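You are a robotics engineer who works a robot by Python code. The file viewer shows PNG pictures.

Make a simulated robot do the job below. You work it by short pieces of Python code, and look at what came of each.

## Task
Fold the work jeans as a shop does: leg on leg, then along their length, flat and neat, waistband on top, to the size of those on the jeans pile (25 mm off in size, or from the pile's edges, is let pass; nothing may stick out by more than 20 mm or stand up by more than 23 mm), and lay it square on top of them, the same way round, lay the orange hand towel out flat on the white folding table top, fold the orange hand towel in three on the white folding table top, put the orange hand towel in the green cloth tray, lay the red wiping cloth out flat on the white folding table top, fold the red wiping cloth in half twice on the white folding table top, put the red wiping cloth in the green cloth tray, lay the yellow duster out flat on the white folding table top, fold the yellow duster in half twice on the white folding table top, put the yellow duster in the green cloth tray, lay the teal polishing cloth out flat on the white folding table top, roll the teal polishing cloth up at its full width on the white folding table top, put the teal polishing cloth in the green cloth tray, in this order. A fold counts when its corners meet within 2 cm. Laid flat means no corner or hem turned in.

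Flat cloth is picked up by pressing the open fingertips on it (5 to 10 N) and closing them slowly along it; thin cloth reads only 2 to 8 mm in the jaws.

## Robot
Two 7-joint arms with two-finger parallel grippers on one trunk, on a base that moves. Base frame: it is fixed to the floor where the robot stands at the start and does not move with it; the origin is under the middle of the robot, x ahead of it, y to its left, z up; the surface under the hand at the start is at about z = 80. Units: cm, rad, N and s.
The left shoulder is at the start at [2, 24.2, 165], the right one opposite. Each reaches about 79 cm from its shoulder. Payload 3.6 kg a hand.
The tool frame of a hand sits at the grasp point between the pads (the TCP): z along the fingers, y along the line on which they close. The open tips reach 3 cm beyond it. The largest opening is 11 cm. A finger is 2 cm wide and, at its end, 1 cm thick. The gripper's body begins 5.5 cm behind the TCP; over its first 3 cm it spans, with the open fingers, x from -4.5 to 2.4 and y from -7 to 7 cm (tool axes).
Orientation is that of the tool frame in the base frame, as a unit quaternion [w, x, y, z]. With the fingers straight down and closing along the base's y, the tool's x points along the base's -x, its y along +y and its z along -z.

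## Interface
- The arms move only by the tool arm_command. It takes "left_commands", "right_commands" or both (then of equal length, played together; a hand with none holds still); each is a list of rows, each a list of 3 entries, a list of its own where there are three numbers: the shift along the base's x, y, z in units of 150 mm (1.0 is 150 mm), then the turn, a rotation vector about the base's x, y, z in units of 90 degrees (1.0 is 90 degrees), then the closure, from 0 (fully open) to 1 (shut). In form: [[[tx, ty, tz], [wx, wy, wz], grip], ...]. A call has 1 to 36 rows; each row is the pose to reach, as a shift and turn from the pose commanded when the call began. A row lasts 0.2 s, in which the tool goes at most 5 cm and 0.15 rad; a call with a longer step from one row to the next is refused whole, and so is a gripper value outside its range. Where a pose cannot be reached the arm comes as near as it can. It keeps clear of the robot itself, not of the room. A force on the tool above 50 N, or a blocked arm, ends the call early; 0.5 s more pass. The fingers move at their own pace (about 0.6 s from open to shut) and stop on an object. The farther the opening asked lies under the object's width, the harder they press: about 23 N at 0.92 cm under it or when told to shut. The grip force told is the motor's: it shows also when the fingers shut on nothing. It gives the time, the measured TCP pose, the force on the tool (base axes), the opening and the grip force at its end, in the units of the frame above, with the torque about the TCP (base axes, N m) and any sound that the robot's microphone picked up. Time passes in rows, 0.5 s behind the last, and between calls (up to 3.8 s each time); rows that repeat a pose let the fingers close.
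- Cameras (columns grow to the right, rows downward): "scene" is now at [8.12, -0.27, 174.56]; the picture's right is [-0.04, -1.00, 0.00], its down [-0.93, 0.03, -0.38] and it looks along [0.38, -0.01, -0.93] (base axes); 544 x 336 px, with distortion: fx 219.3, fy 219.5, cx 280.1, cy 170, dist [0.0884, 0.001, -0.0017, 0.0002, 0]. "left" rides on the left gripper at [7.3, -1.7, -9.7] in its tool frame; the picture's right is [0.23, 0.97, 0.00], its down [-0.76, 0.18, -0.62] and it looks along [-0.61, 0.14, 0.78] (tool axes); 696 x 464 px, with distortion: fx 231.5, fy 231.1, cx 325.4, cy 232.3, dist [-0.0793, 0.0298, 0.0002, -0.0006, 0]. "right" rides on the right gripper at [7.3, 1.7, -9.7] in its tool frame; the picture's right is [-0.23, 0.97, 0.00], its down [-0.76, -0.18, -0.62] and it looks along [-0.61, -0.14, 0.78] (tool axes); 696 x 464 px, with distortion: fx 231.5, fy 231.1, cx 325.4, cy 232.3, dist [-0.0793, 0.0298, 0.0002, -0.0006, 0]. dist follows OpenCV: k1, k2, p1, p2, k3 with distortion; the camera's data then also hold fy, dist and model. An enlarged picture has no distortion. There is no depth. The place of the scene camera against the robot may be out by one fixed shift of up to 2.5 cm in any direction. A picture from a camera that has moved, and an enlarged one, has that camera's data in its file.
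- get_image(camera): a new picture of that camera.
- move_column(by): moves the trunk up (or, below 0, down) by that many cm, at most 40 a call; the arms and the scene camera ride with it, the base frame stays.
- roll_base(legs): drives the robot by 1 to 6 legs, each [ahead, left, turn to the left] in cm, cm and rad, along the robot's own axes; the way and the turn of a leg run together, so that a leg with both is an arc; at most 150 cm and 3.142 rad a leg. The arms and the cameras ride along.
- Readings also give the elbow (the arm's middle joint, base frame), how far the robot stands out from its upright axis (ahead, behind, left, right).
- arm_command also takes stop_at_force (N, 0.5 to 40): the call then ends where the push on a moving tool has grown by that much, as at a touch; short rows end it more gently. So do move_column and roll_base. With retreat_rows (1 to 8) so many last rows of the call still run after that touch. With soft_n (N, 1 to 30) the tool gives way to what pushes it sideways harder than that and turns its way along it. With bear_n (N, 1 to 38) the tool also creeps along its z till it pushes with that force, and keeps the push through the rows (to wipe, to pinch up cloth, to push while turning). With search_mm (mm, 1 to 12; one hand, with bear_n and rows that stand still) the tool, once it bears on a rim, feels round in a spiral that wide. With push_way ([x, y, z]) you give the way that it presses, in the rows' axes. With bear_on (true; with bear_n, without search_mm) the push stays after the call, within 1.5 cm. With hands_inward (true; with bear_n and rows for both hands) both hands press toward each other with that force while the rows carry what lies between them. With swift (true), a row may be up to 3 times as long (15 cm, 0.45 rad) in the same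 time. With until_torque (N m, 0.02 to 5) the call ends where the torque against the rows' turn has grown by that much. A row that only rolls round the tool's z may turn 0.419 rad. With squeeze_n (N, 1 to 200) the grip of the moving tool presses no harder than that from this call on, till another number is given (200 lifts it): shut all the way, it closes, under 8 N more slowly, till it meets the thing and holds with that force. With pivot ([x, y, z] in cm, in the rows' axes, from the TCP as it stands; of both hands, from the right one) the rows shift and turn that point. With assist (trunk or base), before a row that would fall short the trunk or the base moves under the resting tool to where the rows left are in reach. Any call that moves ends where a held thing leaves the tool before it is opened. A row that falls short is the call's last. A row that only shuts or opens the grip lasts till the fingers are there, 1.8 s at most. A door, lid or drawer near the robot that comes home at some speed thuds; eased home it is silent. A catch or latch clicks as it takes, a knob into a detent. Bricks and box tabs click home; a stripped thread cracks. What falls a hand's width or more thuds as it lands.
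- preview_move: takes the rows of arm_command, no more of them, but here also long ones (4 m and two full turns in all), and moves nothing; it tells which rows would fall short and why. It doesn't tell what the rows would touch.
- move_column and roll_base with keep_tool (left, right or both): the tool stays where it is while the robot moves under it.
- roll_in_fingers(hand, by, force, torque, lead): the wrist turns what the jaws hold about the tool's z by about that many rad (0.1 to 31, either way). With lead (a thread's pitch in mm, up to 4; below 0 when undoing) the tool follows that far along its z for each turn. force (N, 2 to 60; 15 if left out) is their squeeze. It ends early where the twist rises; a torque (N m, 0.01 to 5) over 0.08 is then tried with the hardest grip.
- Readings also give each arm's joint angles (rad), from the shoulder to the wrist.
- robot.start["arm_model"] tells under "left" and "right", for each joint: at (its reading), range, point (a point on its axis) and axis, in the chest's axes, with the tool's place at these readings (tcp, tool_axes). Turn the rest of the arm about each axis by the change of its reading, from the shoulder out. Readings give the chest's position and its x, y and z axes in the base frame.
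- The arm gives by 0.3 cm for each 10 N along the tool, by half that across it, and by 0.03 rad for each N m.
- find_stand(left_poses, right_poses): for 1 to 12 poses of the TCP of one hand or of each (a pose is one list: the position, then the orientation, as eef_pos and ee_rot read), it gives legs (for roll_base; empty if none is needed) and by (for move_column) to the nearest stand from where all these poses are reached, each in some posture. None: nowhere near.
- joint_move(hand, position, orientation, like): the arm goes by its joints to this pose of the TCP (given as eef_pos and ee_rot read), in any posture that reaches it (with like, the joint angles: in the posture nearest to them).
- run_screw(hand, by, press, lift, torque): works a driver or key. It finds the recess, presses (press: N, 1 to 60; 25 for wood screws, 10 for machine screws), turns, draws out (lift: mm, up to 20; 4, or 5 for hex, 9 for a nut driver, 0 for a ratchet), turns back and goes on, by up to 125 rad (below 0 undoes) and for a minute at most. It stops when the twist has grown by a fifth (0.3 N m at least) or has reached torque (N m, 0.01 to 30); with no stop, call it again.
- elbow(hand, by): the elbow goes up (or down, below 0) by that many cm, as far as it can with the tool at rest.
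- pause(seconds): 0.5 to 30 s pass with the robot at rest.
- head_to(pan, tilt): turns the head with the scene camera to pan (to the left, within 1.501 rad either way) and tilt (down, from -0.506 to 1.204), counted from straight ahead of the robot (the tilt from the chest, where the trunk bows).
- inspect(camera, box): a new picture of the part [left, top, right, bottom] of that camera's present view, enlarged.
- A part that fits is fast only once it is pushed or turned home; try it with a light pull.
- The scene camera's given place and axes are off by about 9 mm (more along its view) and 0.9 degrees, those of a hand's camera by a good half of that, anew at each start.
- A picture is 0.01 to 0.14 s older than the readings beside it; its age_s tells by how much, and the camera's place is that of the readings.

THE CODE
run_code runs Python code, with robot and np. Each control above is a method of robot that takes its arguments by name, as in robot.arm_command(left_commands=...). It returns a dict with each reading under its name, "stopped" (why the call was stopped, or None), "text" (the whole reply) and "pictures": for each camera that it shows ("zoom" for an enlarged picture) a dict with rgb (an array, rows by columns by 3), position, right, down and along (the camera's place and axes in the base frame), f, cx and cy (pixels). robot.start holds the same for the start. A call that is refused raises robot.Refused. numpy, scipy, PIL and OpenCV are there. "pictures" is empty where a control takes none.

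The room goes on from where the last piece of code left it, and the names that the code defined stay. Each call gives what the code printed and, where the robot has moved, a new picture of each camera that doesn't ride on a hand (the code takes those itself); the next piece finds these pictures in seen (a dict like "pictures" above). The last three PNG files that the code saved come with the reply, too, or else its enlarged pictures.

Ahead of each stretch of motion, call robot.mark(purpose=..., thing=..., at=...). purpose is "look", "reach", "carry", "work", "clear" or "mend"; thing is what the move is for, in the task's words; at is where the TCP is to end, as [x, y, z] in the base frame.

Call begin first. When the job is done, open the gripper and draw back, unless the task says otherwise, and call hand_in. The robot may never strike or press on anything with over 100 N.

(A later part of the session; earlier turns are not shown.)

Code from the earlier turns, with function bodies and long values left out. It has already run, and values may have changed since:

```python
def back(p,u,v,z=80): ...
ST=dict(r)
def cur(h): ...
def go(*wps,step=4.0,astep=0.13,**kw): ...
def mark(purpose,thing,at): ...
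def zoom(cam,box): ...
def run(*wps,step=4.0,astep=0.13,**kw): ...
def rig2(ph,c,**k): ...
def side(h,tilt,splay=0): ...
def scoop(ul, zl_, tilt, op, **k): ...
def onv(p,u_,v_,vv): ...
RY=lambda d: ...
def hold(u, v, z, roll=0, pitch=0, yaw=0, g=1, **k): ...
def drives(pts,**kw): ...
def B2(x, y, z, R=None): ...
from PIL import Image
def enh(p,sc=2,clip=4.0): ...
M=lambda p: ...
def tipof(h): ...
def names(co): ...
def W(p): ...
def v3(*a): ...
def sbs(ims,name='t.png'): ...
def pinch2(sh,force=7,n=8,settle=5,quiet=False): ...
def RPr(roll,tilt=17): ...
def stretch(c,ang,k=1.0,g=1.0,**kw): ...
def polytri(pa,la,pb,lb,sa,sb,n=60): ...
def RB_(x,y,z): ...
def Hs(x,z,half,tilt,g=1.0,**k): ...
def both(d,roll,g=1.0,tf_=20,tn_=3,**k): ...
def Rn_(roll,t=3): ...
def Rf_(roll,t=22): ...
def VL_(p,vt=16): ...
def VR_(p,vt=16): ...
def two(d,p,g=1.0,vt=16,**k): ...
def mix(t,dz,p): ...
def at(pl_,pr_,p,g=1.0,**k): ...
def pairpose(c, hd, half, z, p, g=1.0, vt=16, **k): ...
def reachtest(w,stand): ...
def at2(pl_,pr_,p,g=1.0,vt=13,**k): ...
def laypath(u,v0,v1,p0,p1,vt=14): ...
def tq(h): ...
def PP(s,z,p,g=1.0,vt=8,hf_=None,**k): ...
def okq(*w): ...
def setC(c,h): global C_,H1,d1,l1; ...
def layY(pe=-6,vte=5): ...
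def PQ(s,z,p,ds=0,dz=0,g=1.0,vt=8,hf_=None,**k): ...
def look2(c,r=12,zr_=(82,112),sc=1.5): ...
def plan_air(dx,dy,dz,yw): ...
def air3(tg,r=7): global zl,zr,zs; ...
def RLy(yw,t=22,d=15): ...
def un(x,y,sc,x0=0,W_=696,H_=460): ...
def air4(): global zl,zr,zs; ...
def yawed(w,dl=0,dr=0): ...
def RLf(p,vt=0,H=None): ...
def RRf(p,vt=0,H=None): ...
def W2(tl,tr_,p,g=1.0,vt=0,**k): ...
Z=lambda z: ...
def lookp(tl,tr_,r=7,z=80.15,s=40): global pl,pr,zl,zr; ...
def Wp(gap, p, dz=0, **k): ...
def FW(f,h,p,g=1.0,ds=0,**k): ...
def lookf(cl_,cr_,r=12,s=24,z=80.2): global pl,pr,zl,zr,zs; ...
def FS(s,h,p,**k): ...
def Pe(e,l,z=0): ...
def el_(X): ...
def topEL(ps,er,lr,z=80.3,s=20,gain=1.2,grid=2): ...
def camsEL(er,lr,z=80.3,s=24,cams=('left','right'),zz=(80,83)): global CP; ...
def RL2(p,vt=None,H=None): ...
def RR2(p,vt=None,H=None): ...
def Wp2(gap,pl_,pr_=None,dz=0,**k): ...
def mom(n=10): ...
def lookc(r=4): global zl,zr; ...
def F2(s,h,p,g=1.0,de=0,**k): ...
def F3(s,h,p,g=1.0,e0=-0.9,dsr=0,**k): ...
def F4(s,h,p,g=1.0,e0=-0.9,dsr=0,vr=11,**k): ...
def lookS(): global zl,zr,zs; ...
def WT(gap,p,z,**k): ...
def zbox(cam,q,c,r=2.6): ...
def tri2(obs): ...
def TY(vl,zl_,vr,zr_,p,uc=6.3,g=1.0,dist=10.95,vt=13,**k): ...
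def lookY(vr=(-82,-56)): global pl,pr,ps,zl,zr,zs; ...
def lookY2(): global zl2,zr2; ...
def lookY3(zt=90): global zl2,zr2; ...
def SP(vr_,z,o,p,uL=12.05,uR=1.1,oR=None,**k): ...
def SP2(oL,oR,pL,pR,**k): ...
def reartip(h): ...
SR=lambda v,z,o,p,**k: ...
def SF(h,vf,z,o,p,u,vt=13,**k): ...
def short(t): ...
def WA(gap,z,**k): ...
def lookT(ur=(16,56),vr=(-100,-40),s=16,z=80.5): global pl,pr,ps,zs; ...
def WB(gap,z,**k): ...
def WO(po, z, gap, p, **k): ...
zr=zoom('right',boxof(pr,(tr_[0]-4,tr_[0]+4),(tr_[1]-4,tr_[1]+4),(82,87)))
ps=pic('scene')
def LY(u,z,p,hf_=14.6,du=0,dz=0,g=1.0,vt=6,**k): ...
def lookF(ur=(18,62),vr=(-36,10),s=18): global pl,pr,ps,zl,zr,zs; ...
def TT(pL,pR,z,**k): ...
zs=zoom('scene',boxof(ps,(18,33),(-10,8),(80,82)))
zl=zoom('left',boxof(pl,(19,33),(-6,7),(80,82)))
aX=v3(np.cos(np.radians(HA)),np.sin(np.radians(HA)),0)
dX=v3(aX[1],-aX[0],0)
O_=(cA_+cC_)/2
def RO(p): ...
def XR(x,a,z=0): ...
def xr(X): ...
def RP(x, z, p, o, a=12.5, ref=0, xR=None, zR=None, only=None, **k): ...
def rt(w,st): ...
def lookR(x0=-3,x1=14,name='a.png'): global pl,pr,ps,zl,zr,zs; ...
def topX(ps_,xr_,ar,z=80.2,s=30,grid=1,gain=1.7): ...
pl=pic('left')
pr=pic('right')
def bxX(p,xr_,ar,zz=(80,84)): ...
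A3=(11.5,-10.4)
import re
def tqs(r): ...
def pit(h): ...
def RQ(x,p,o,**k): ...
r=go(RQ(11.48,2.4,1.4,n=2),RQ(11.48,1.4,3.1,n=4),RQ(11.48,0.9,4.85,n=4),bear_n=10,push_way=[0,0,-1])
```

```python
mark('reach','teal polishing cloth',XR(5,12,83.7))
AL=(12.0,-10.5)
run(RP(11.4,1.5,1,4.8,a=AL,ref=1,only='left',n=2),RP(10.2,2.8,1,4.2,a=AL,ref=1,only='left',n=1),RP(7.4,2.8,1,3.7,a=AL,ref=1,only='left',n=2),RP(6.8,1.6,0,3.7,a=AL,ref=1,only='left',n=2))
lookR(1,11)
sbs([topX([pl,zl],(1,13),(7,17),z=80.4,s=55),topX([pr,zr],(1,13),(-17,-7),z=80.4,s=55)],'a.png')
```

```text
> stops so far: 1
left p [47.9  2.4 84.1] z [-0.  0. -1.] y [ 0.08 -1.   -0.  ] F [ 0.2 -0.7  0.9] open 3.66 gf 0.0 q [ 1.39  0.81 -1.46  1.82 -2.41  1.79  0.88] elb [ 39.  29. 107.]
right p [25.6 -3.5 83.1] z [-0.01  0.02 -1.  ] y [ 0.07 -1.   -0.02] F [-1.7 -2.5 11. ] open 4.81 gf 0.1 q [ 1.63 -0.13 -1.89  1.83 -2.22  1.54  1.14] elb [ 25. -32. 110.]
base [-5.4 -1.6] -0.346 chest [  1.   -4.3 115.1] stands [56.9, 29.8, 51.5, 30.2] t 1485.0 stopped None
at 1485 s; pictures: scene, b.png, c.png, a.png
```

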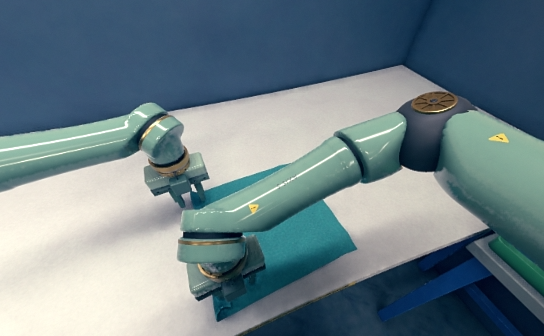

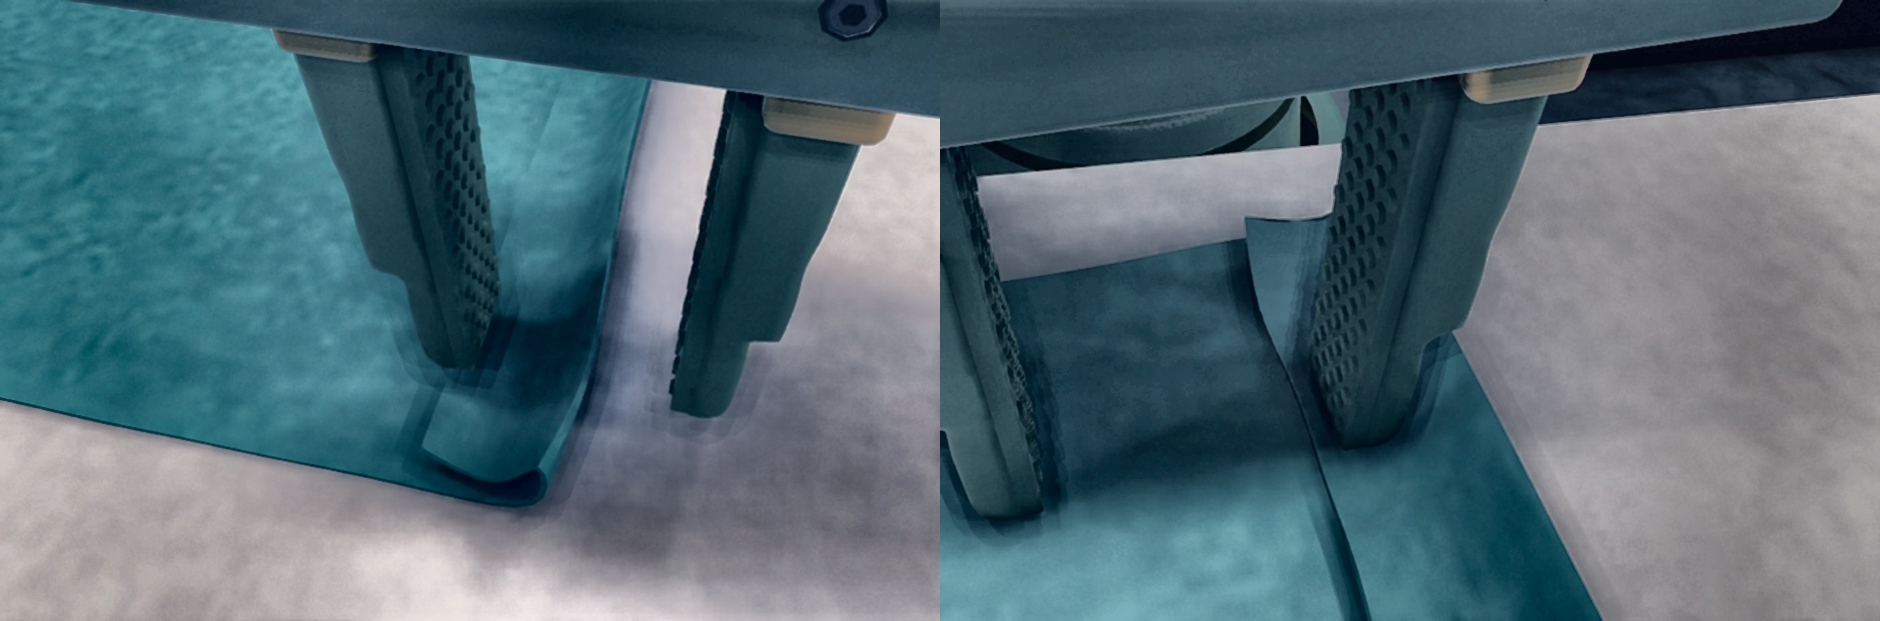

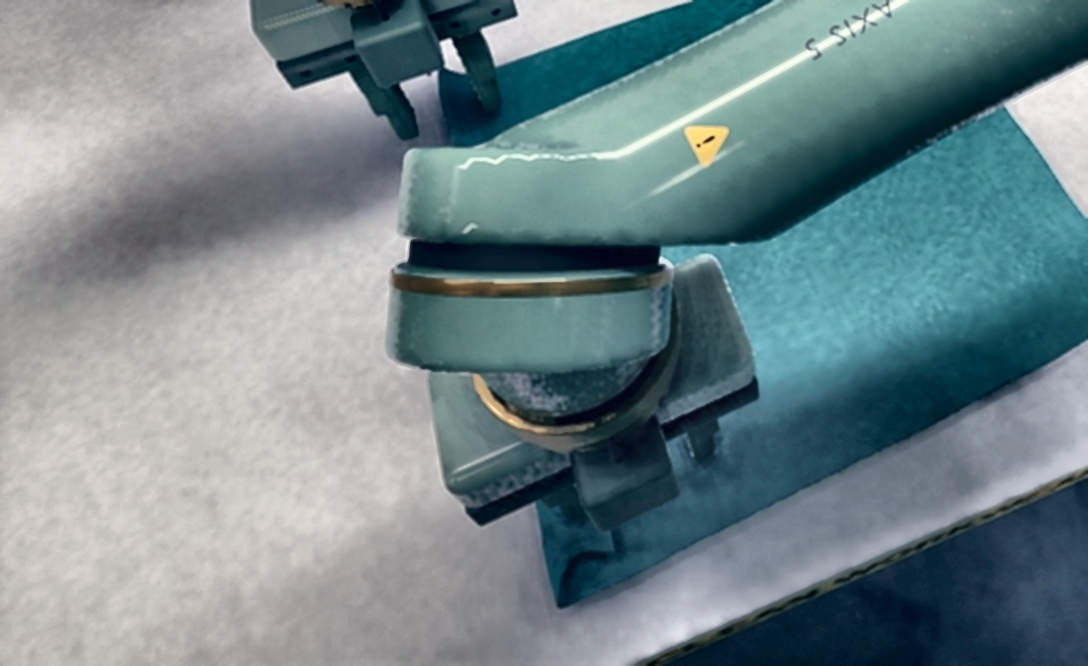

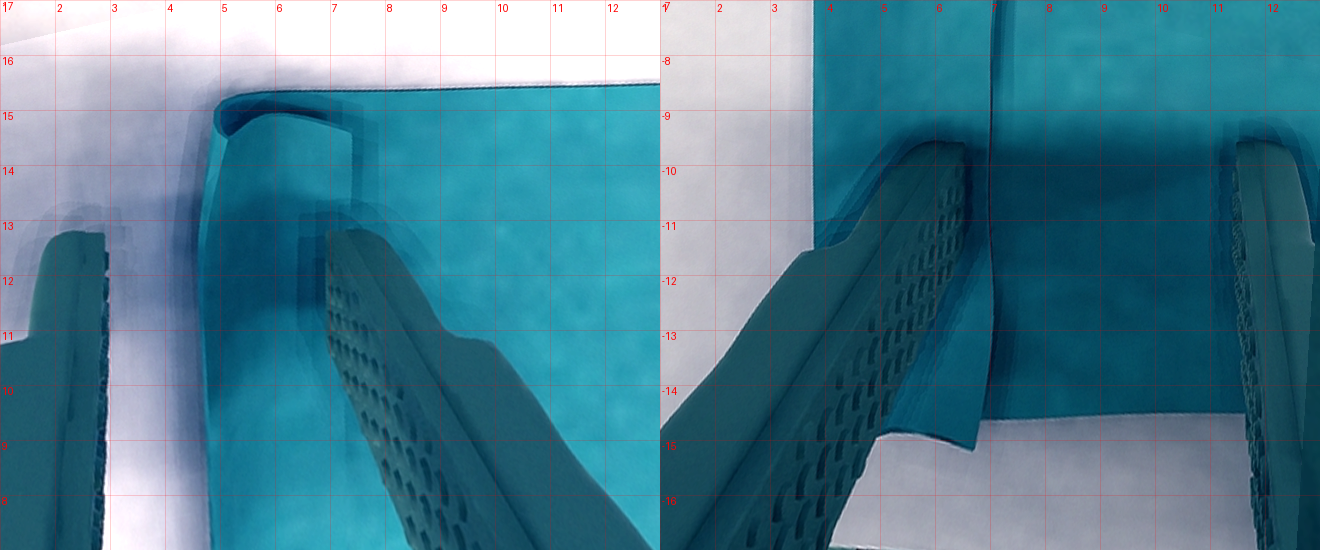

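```python
mark('reach','teal polishing cloth',XR(5,-11.5,83.7))
AL=(12.0,-11.5)
def both(wl,wr,**k): return dict(left=wl['left'],right=wr['right'],**k)
run(both(RP(6.9,0.8,0,3.5,a=AL,ref=1),RP(11.4,1.5,1,4.8,a=(12,-10.5),ref=1),n=2),
    both(RP(6.9,0.55,0,3.3,a=AL,ref=1),RP(10.2,2.6,1,4.2,a=(12,-10.8),ref=1),n=1),
    both(RP(6.9,0.55,0,3.3,a=AL,ref=1),RP(7.2,2.4,1,3.6,a=AL,ref=1),n=2),
    both(RP(6.9,0.55,0,3.3,a=AL,ref=1),RP(6.6,1.1,0,3.5,a=AL,ref=1),n=2))
lookR(1,11)
sbs([topX([pl,zl],(1,13),(7,17),z=80.4,s=55),topX([pr,zr],(1,13),(-17,-7),z=80.4,s=55)],'a.png')
```

```text
> stops so far: 1
left p [47.5  1.8 83.6] z [-0.  0. -1.] y [ 0.07 -1.   -0.  ] F [ 0.3 -0.4 -0.7] open 3.27 gf 0.2 q [ 1.38  0.79 -1.47  1.81 -2.42  1.78  0.88] elb [ 39.  29. 106.]
right p [24.1  0.5 83.8] z [ 0.  0. -1.] y [ 0.08 -1.   -0.  ] F [-0.5 -0.4 -0.4] open 3.51 gf 0.1 q [ 1.63 -0.26 -1.88  1.78 -2.22  1.58  1.18] elb [ 26. -28. 110.]
base [-5.4 -1.6] -0.346 chest [  1.1  -4.3 115.1] stands [56.9, 29.8, 51.1, 30.7] t 1487.3 stopped None
at 1487 s; pictures: scene, b.png, c.png, a.png
```

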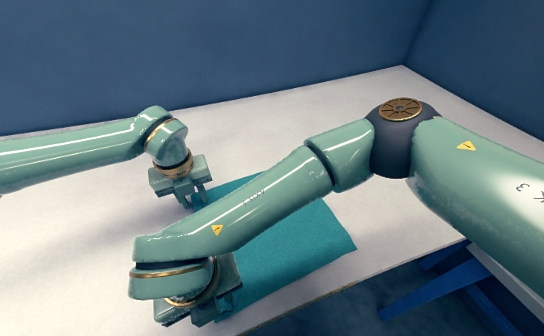

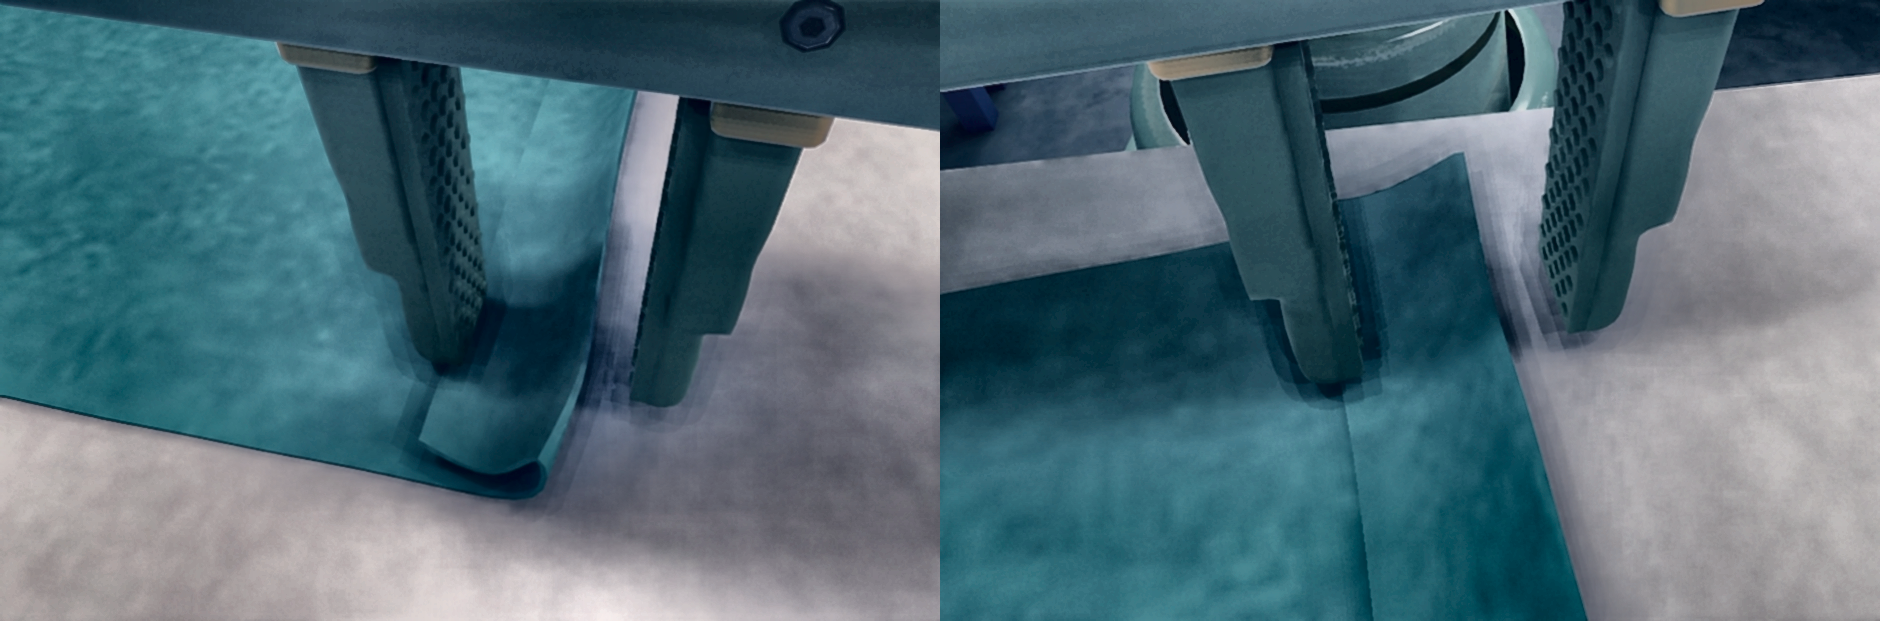

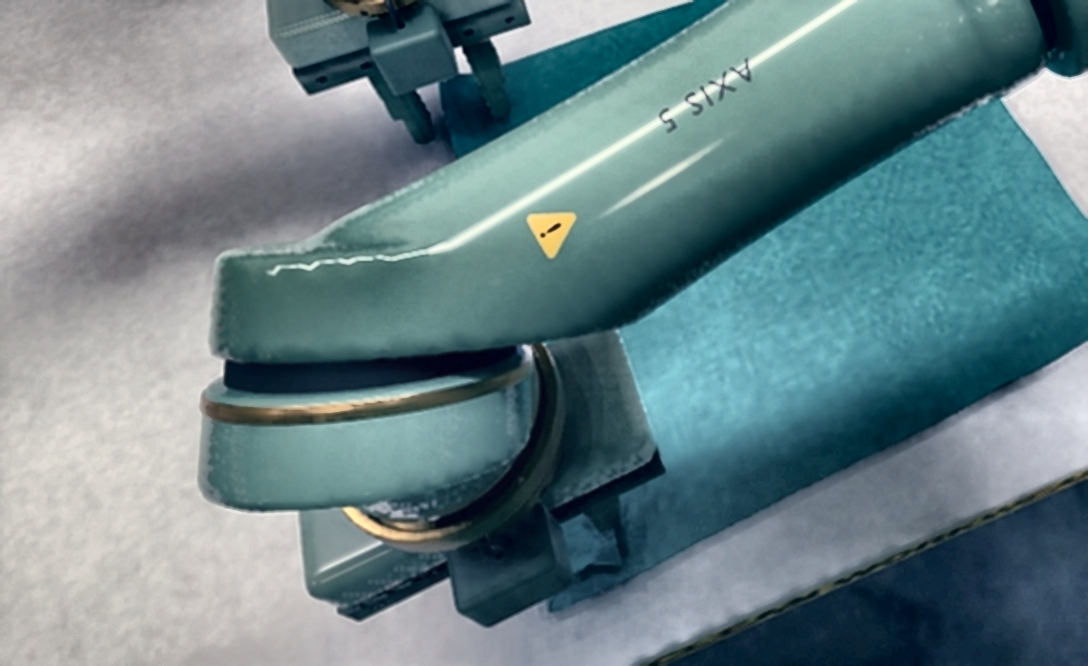

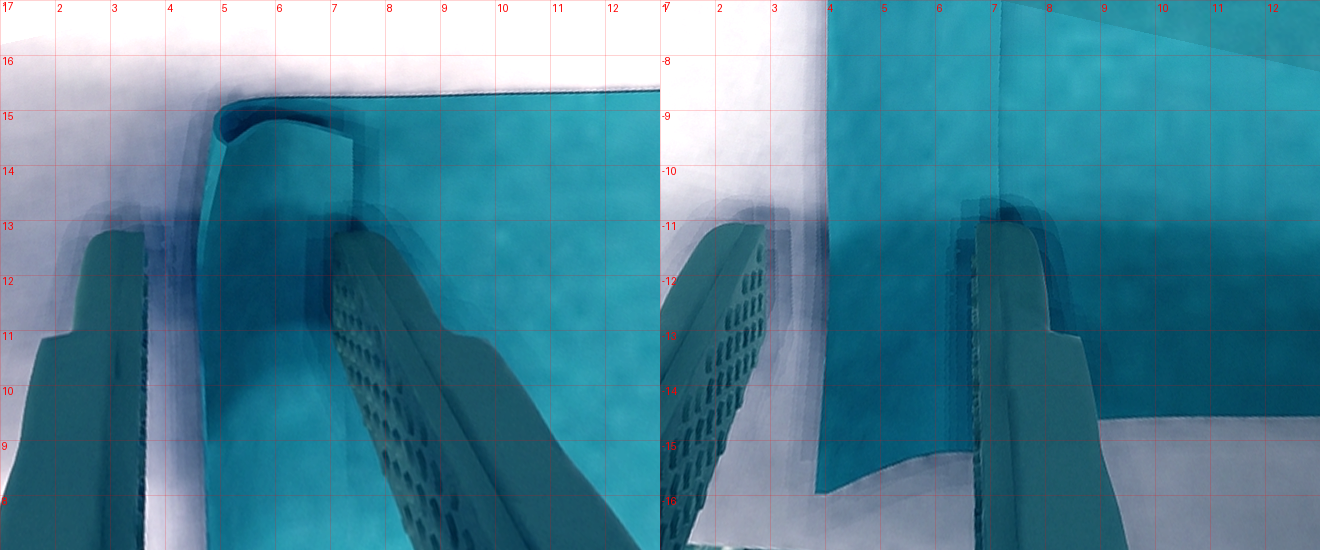

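```python
mark('work','teal polishing cloth',XR(5.7,12,83.4))
run(RP(6.9,0.42,0,3.0,a=AL,ref=1,xR=6.7,zR=0.36,n=2),RP(6.8,0.4,0,1.6,a=AL,ref=1,xR=6.6,zR=0.34,n=3),RP(5.7,0.4,0,0,a=AL,xR=5.5,zR=0.36,n=4),RP(5.7,0.4,0,0,a=AL,xR=5.5,zR=0.36,n=1))
print(xr(tipof('left')),xr(tipof('right')))
lookR(2,10)
```

```text
> stops so far: 1
left p [47.7  1.5 83.3] z [-0. -0. -1.] y [ 0.08 -1.    0.  ] F [ 0.5 -0.5  0.8] open 0.26 gf 23.4 q [ 1.37  0.78 -1.46  1.8  -2.42  1.77  0.89] elb [ 39.  29. 106.]
right p [24.1  0.  83.3] z [ 0. -0. -1.] y [ 0.07 -1.    0.  ] F [ 0.7 -1.   1.6] open 0.28 gf 23.7 q [ 1.62 -0.25 -1.89  1.78 -2.22  1.57  1.19] elb [ 26. -28. 110.]
base [-5.4 -1.6] -0.346 chest [  1.1  -4.2 115.1] stands [57.1, 29.8, 50.9, 30.7] t 1491.2 stopped None
[ 5.67 12.    0.31] [  5.38 -11.58   0.28]
at 1491 s; pictures: scene, b.png, c.png
```

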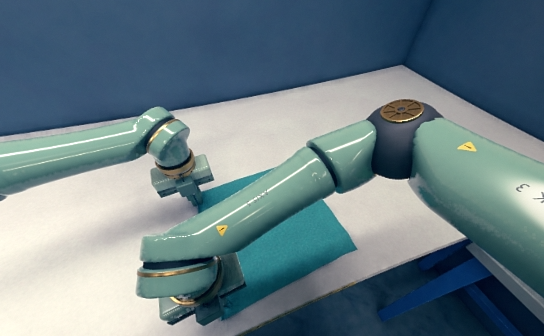

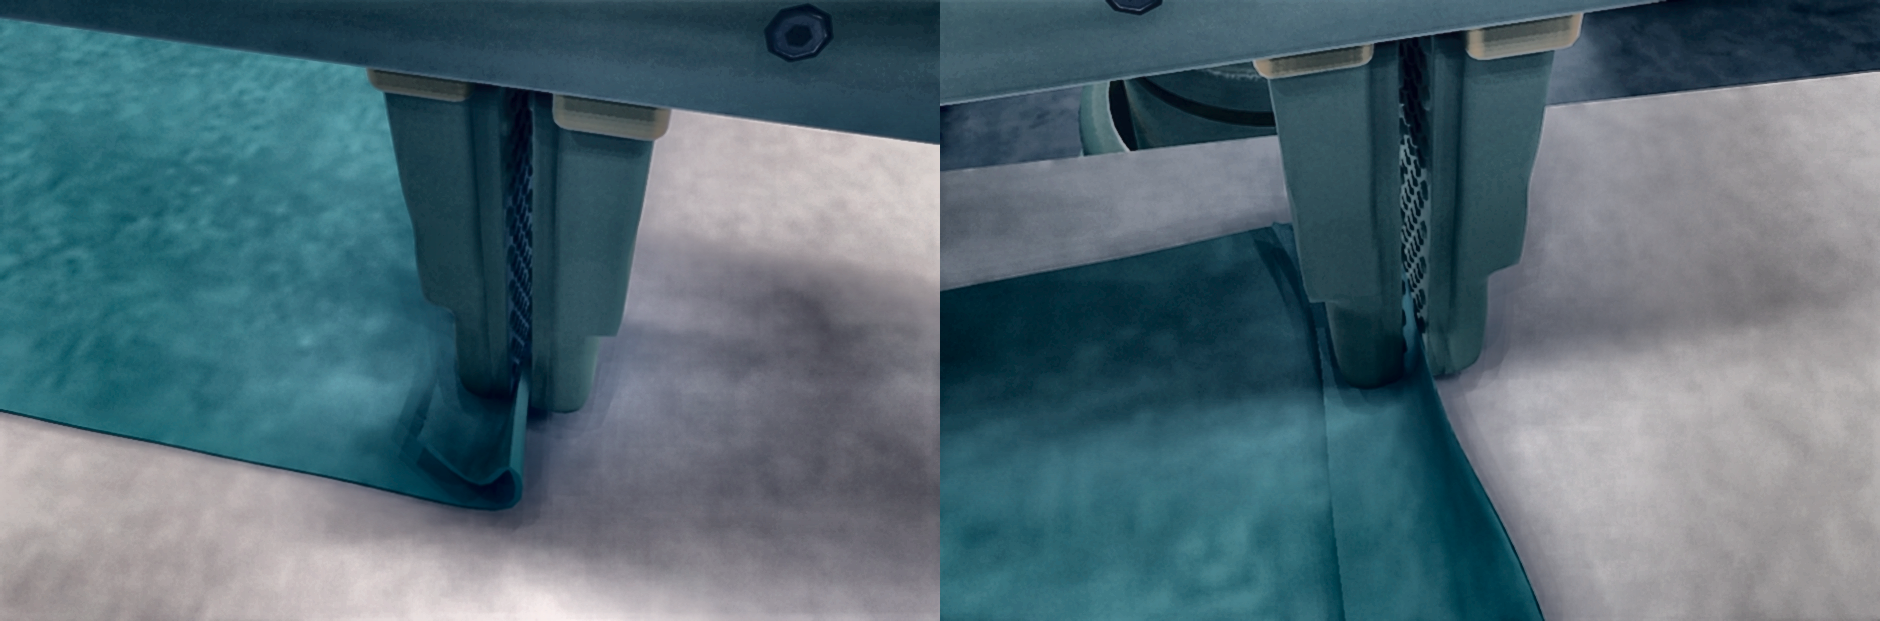

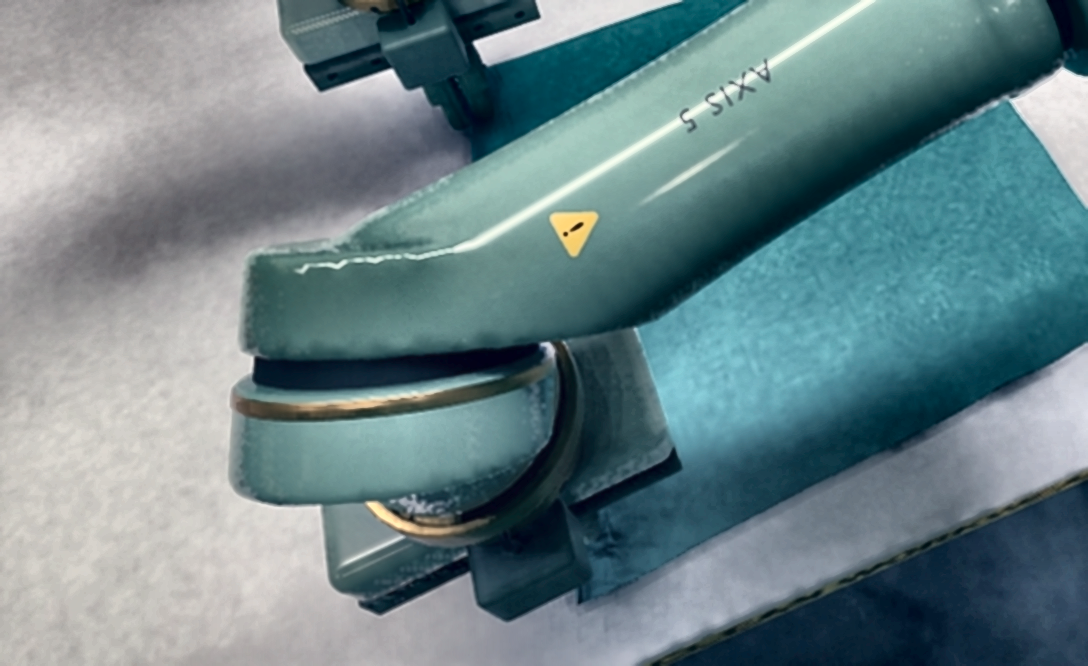

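```python
mark('work','teal polishing cloth',XR(10.7,12,84.5))
AL=(12.05,-11.6)
run(RP(6.0,1.4,12,0,a=AL,xR=5.75,n=2),RP(7.1,2.35,28,0,a=AL,xR=6.85,n=3),RP(8.5,2.35,43,0,a=AL,xR=8.25,n=3))
print(xr(tipof('left')),xr(tipof('right')))
lookR(4,12)
```

```text
> stops so far: 1
left p [48.2 -3.4 84.6] z [-0.05  0.68 -0.73] y [ 0.05 -0.73 -0.68] F [ 0.3 -0.  -0.4] open 0.23 gf 23.1 q [ 1.68  0.12 -2.05  1.15 -2.39  2.33  0.58] elb [ 41.   8. 111.]
right p [24.4 -5.  84.6] z [-0.05  0.68 -0.73] y [ 0.05 -0.73 -0.69] F [ 0.1  1.  -0.3] open 0.28 gf 21.9 q [ 1.28  0.39 -1.67  2.04 -2.05  0.96  0.88] elb [ 16. -45. 101.]
base [-5.4 -1.6] -0.346 chest [  0.9  -4.3 115.3] stands [62.5, 29.8, 33.2, 39.0] t 1493.3 stopped None
[ 8.55 12.13  2.41] [  8.39 -11.66   2.39]
at 1493 s; pictures: scene, b.png, c.png
```

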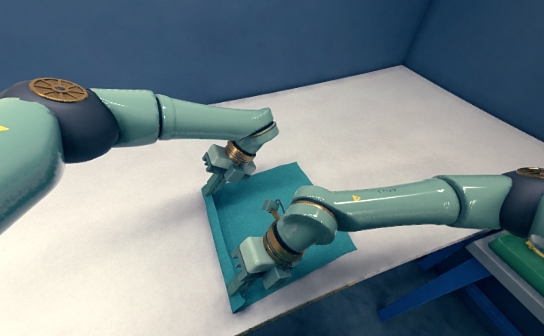

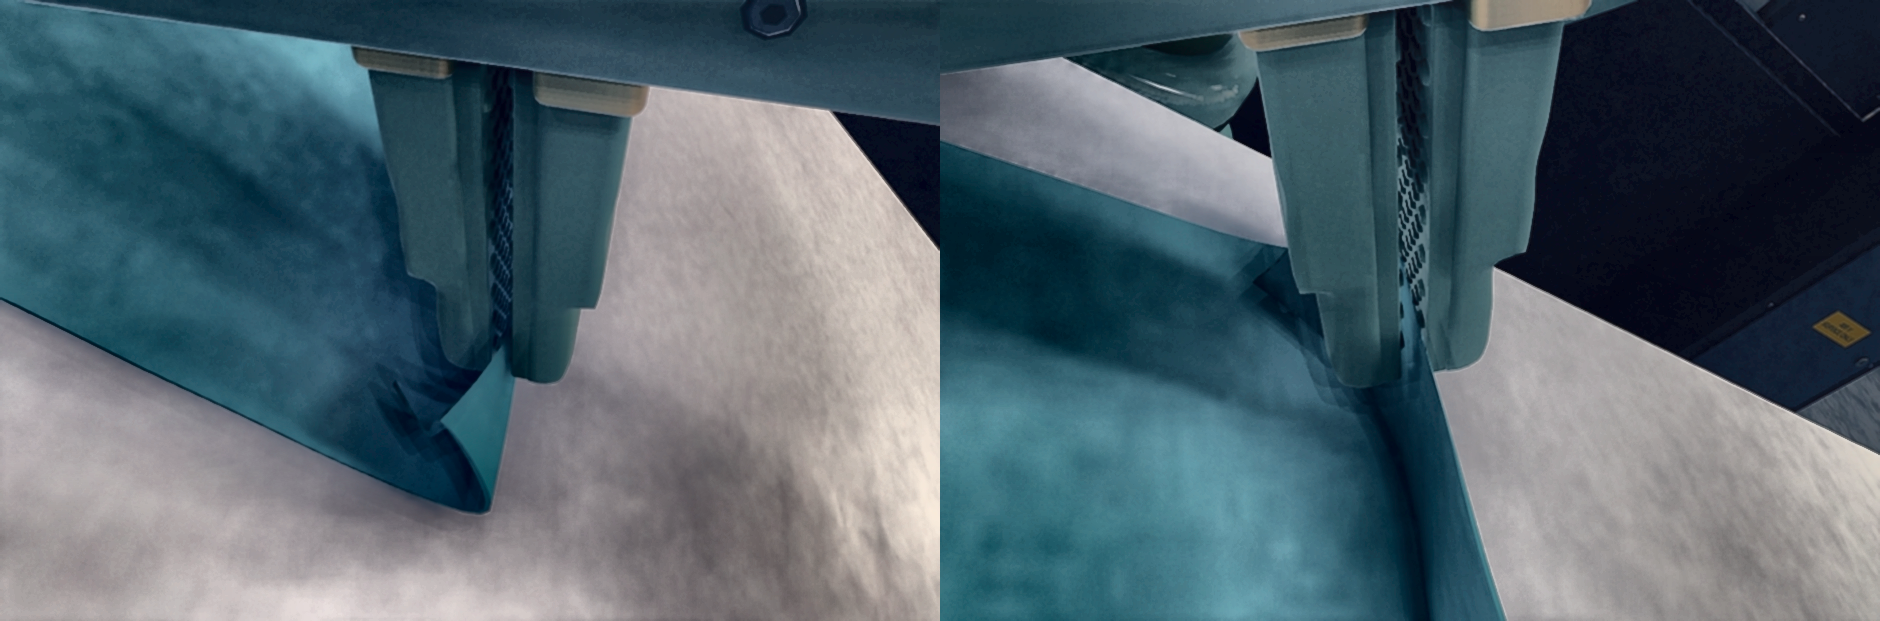

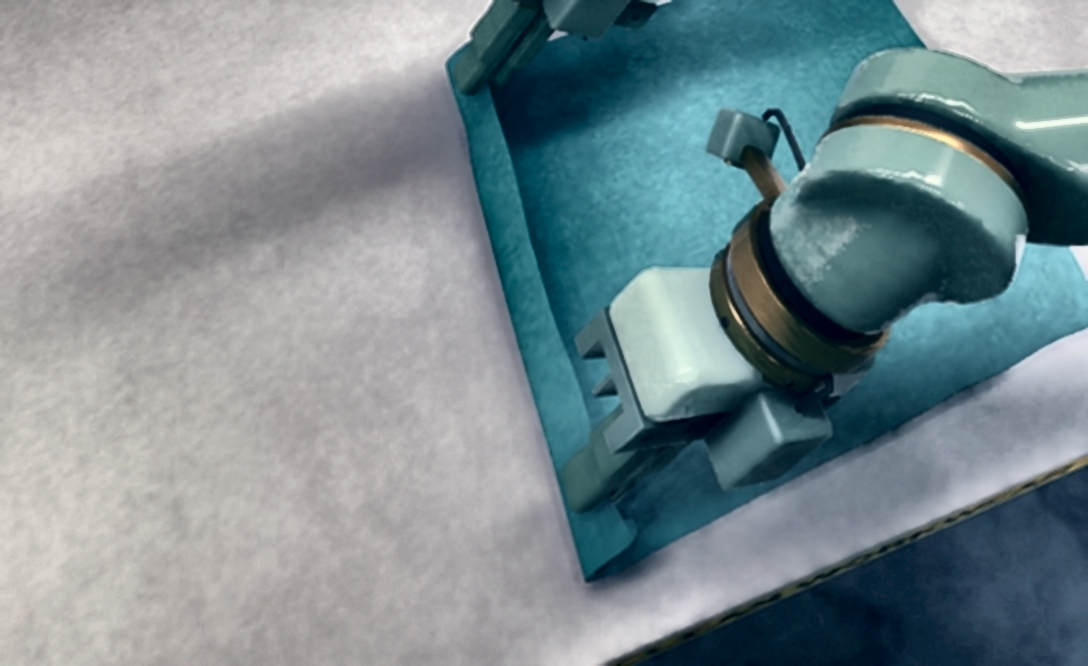

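```python
z3=zoom('left',bxX(pl,(6.5,11),(11,15.5),(80,83))); z4=zoom('right',bxX(pr,(6.5,11),(-15,-5),(80,83)))
def gam(p,g=0.55,s=1.35):
    im=np.asarray(p['rgb']).astype(float); im=im/np.percentile(im[...,1],99); im=np.clip(im,0,1)**g*255
    im=Image.fromarray(im.astype(np.uint8)); return im.resize((int(im.width*s),int(im.height*s)),Image.BICUBIC)
sbs([enh(z3,1.35,6).rotate(180),enh(z4,1.35,6).rotate(180)],'b.png')
z5=zoom('scene',bxX(ps,(6,12),(-16,-10),(80,83))); enh(z5,1.6,4).save('c.png')
print(xr(pl['position']),xr(pr['position']))
```

```text
[15.75 19.41 12.6 ] [18.62 -3.6  10.95]
at 1493 s; pictures: b.png, c.png
```

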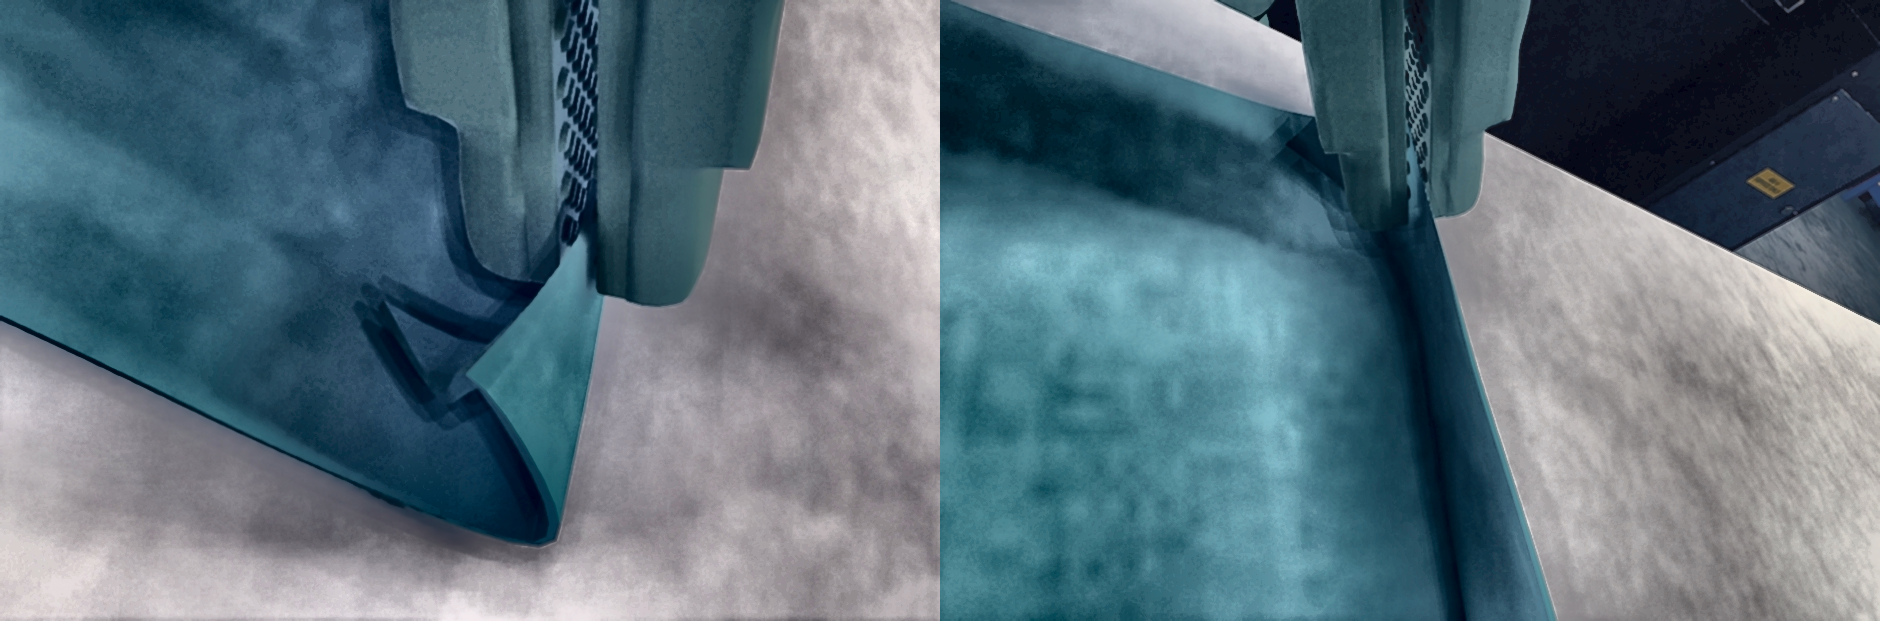

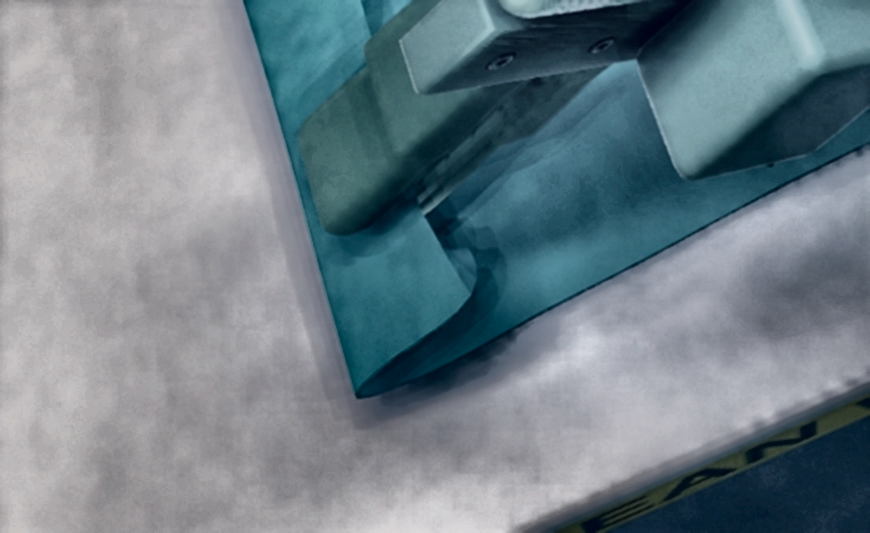

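```python
def ray(p,px,py):
    A_=back(p,px,py,80); B_=back(p,px,py,85); A_=v3(*A_[:2],80) ; B_=v3(*B_[:2],85); return A_,B_
def ata(p,px,py,a,rot=True,s=1.35):
    H,Wd=p['rgb'].shape[:2]
    if rot: px,py=Wd-1-px/s,H-1-py/s
    else: px,py=px/s,py/s
    A_,B_=ray(p,px,py); a0,a1=xr(A_)[1],xr(B_)[1]; t=(a-a0)/(a1-a0); return xr(A_+t*(B_-A_))
for nm,px,py in(('corner',385,290),('s2',465,375),('F2',550,543),('bottom',380,497),('s1?',435,390),('hem at finger',500,325)):
    print(nm,[ata(z3,px,py,a).tolist() for a in(13,14.3,14.8,15.2)])
for nm,px,py in(('near corner',1285-940,140),('hem',1400-940,300),('hem',1455-940,600),('crease',1555-940,615)):
    H,Wd=z4['rgb'].shape[:2]; A_,B_=ray(z4,Wd-1-px/1.35,H-1-py/1.35)
    print(nm,[xr(A_+t/5*(B_-A_)).tolist() for t in(0.2,0.7,1.5,2.5,3)])
```

```text
Traceback (most recent call last):
  File "code508", line 2, in ray
    A_=back(p,px,py,80); B_=back(p,px,py,85); A_=v3(*A_[:2],80) ; B_=v3(*B_[:2],85); return A_,B_
  File "code2", line 27, in back
    d=ray(p,u,v); o=np.asarray(p['position']); return o+d*(z-o[2])/d[2]
  File "code508", line 2, in ray
    A_=back(p,px,py,80); B_=back(p,px,py,85); A_=v3(*A_[:2],80) ; B_=v3(*B_[:2],85); return A_,B_
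  File "code2", line 27, in back
    d=ray(p,u,v); o=np.asarray(p['position']); return o+d*(z-o[2])/d[2]
RecursionError: maximum recursion depth exceeded
at 1493 s; pictures: none, as the robot has not moved
```

```python
import linecache, ast
found=None
for k in sorted([k for k in linecache.cache if re.fullmatch(r'code\d+',k)],key=lambda s:int(s[4:])):
    if int(k[4:])>=508: continue
    src=''.join(linecache.getlines(k))
    try: tr=ast.parse(src)
    except Exception: continue
    for nd in tr.body:
        if isinstance(nd,ast.FunctionDef) and nd.name=='ray': found=(k,ast.get_source_segment(src,nd))
print(found)
exec(found[1],globals())
def ray2(p,px,py):
    o=np.asarray(p['position']); d=ray(p,px,py); return o+d*(80-o[2])/d[2], o+d*(85-o[2])/d[2]
def ata(p,px,py,a,rot=True,s=1.35):
    H,Wd=p['rgb'].shape[:2]
    if rot: px,py=Wd-1-px/s,H-1-py/s
    else: px,py=px/s,py/s
    A_,B_=ray2(p,px,py); a0,a1=(A_-O_)@aX,(B_-O_)@aX; t=(a-a0)/(a1-a0); return xr(A_+t*(B_-A_))
def atz(p,px,py,z,rot=True,s=1.35):
    H,Wd=p['rgb'].shape[:2]
    if rot: px,py=Wd-1-px/s,H-1-py/s
    else: px,py=px/s,py/s
    A_,B_=ray2(p,px,py); return xr(A_+z/5*(B_-A_))
for nm,px,py in(('corner',385,290),('s2',465,375),('F2',550,543),('bottom',380,497),('s1?',435,390),('hem at finger',500,325)):
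    print(nm,[ata(z3,px,py,a).tolist() for a in(13,14.3,14.8,15.2)])
for nm,px,py in(('near corner',1285-940,140),('hem',1400-940,300),('hem',1455-940,600),('crease',1555-940,615)):
    print(nm,[atz(z4,px,py,t).tolist() for t in(0.2,0.7,1.5,2.5,3)])
```

```text
('code2', "def ray(p,u,v):\n    xd=(u-p['cx'])/p['f']; yd=(v-p['cy'])/p.get('fy',p['f']); x,y=xd,yd\n    if p.get('dist') is not None:\n        k1,k2,p1,p2,k3=p['dist']\n        for _ in range(50):\n            r2=x*x+y*y; f=1+k1*r2+k2*r2**2+k3*r2**3\n            x=(xd-2*p1*x*y-p2*(r2+2*x*x))/f; y=(yd-p1*(r2+2*y*y)-2*p2*x*y)/f\n    d=np.asarray(p['along'])+x*np.asarray(p['right'])+y*np.asarray(p['down'])\n    return d/np.linalg.norm(d)")
corner [[9.47, 13.0, 0.24], [10.74, 14.3, 2.74], [11.23, 14.8, 3.71], [11.62, 15.2, 4.48]]
s2 [[7.59, 13.0, -0.61], [9.25, 14.3, 2.07], [9.88, 14.8, 3.1], [10.39, 15.2, 3.92]]
F2 [[2.96, 13.0, -4.23], [5.55, 14.3, -0.82], [6.55, 14.8, 0.5], [7.35, 15.2, 1.55]]
bottom [[5.24, 13.0, -5.84], [7.37, 14.3, -2.1], [8.19, 14.8, -0.66], [8.85, 15.2, 0.49]]
s1? [[7.47, 13.0, -1.41], [9.15, 14.3, 1.43], [9.79, 14.8, 2.52], [10.31, 15.2, 3.39]]
hem at finger [[8.28, 13.0, 0.93], [9.8, 14.3, 3.29], [10.38, 14.8, 4.2], [10.85, 15.2, 4.93]]
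near corner [[9.42, -13.83, 0.2], [9.85, -13.36, 0.7], [10.54, -12.6, 1.5], [11.39, -11.64, 2.5], [11.82, -11.17, 3.0]]
hem [[6.89, -10.32, 0.2], [7.44, -10.01, 0.7], [8.31, -9.51, 1.5], [9.4, -8.88, 2.5], [9.95, -8.57, 3.0]]
hem [[7.22, -4.78, 0.2], [7.75, -4.73, 0.7], [8.6, -4.64, 1.5], [9.66, -4.53, 2.5], [10.19, -4.47, 3.0]]
crease [[4.64, -4.27, 0.2], [5.29, -4.24, 0.7], [6.33, -4.19, 1.5], [7.64, -4.12, 2.5], [8.29, -4.09, 3.0]]
at 1493 s; pictures: none, as the robot has not moved
```

```python
A2=(12.0,-11.55)
run(RP(9.0,1.9,45,0,a=A2,xR=8.8,n=1),RP(9.15,1.25,46,0,a=A2,xR=8.95,n=2))
mark('clear','teal polishing cloth',XR(12.5,12,86.5))
run(RP(9.25,1.15,46,1.1,a=A2,ref=1,xR=9.05,n=3),RP(10.9,1.6,44,1.1,a=A2,ref=1,xR=10.7,n=2),RP(12.2,2.6,36,1.4,a=A2,ref=1,xR=12.0,n=2),RP(12,4.0,22,2.6,a=A2,ref=1,n=2))
lookR(4,13)
topX([ps,zs],(2,18),(-17,17),z=80.7,s=26).save('a.png')
```

```text
> stops so far: 1
left p [48.  -4.1 83.4] z [-0.05  0.71 -0.7 ] y [ 0.05 -0.7  -0.72] F [ 0.2 -0.2 -0.7] open 0.23 gf 23.0 q [ 1.65  0.04 -2.1   1.03 -2.39  2.35  0.53] elb [ 40.   6. 110.]
right p [24.7 -5.7 83.3] z [-0.06  0.71 -0.7 ] y [ 0.05 -0.7  -0.71] F [ 0.1 -0.7  0.4] open 0.28 gf 23.1 q [ 1.24  0.42 -1.66  2.01 -2.    0.92  0.8 ] elb [ 15. -46. 100.]
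base [-5.4 -1.6] -0.346 chest [  0.9  -4.3 115.3] stands [62.8, 29.8, 30.9, 40.0] t 1494.5 stopped None
  > stops so far: 1
left p [48.1 -4.9 87.1] z [-0.03  0.38 -0.93] y [ 0.07 -0.92 -0.38] F [0.4 0.1 0.6] open 2.62 gf 0.0 q [ 1.67  0.36 -1.78  1.44 -2.38  2.13  0.78] elb [ 42.  15. 112.]
right p [24.6 -6.4 87.4] z [-0.02  0.37 -0.93] y [ 0.06 -0.93 -0.37] F [-1.   0.7 -0.1] open 2.56 gf 0.0 q [ 1.54  0.24 -1.73  2.1  -2.19  1.32  1.1 ] elb [ 22. -42. 108.]
base [-5.4 -1.6] -0.346 chest [  0.9  -4.2 115.3] stands [61.5, 29.8, 39.5, 35.0] t 1496.9 stopped None
at 1497 s; pictures: scene, b.png, c.png, a.png
```

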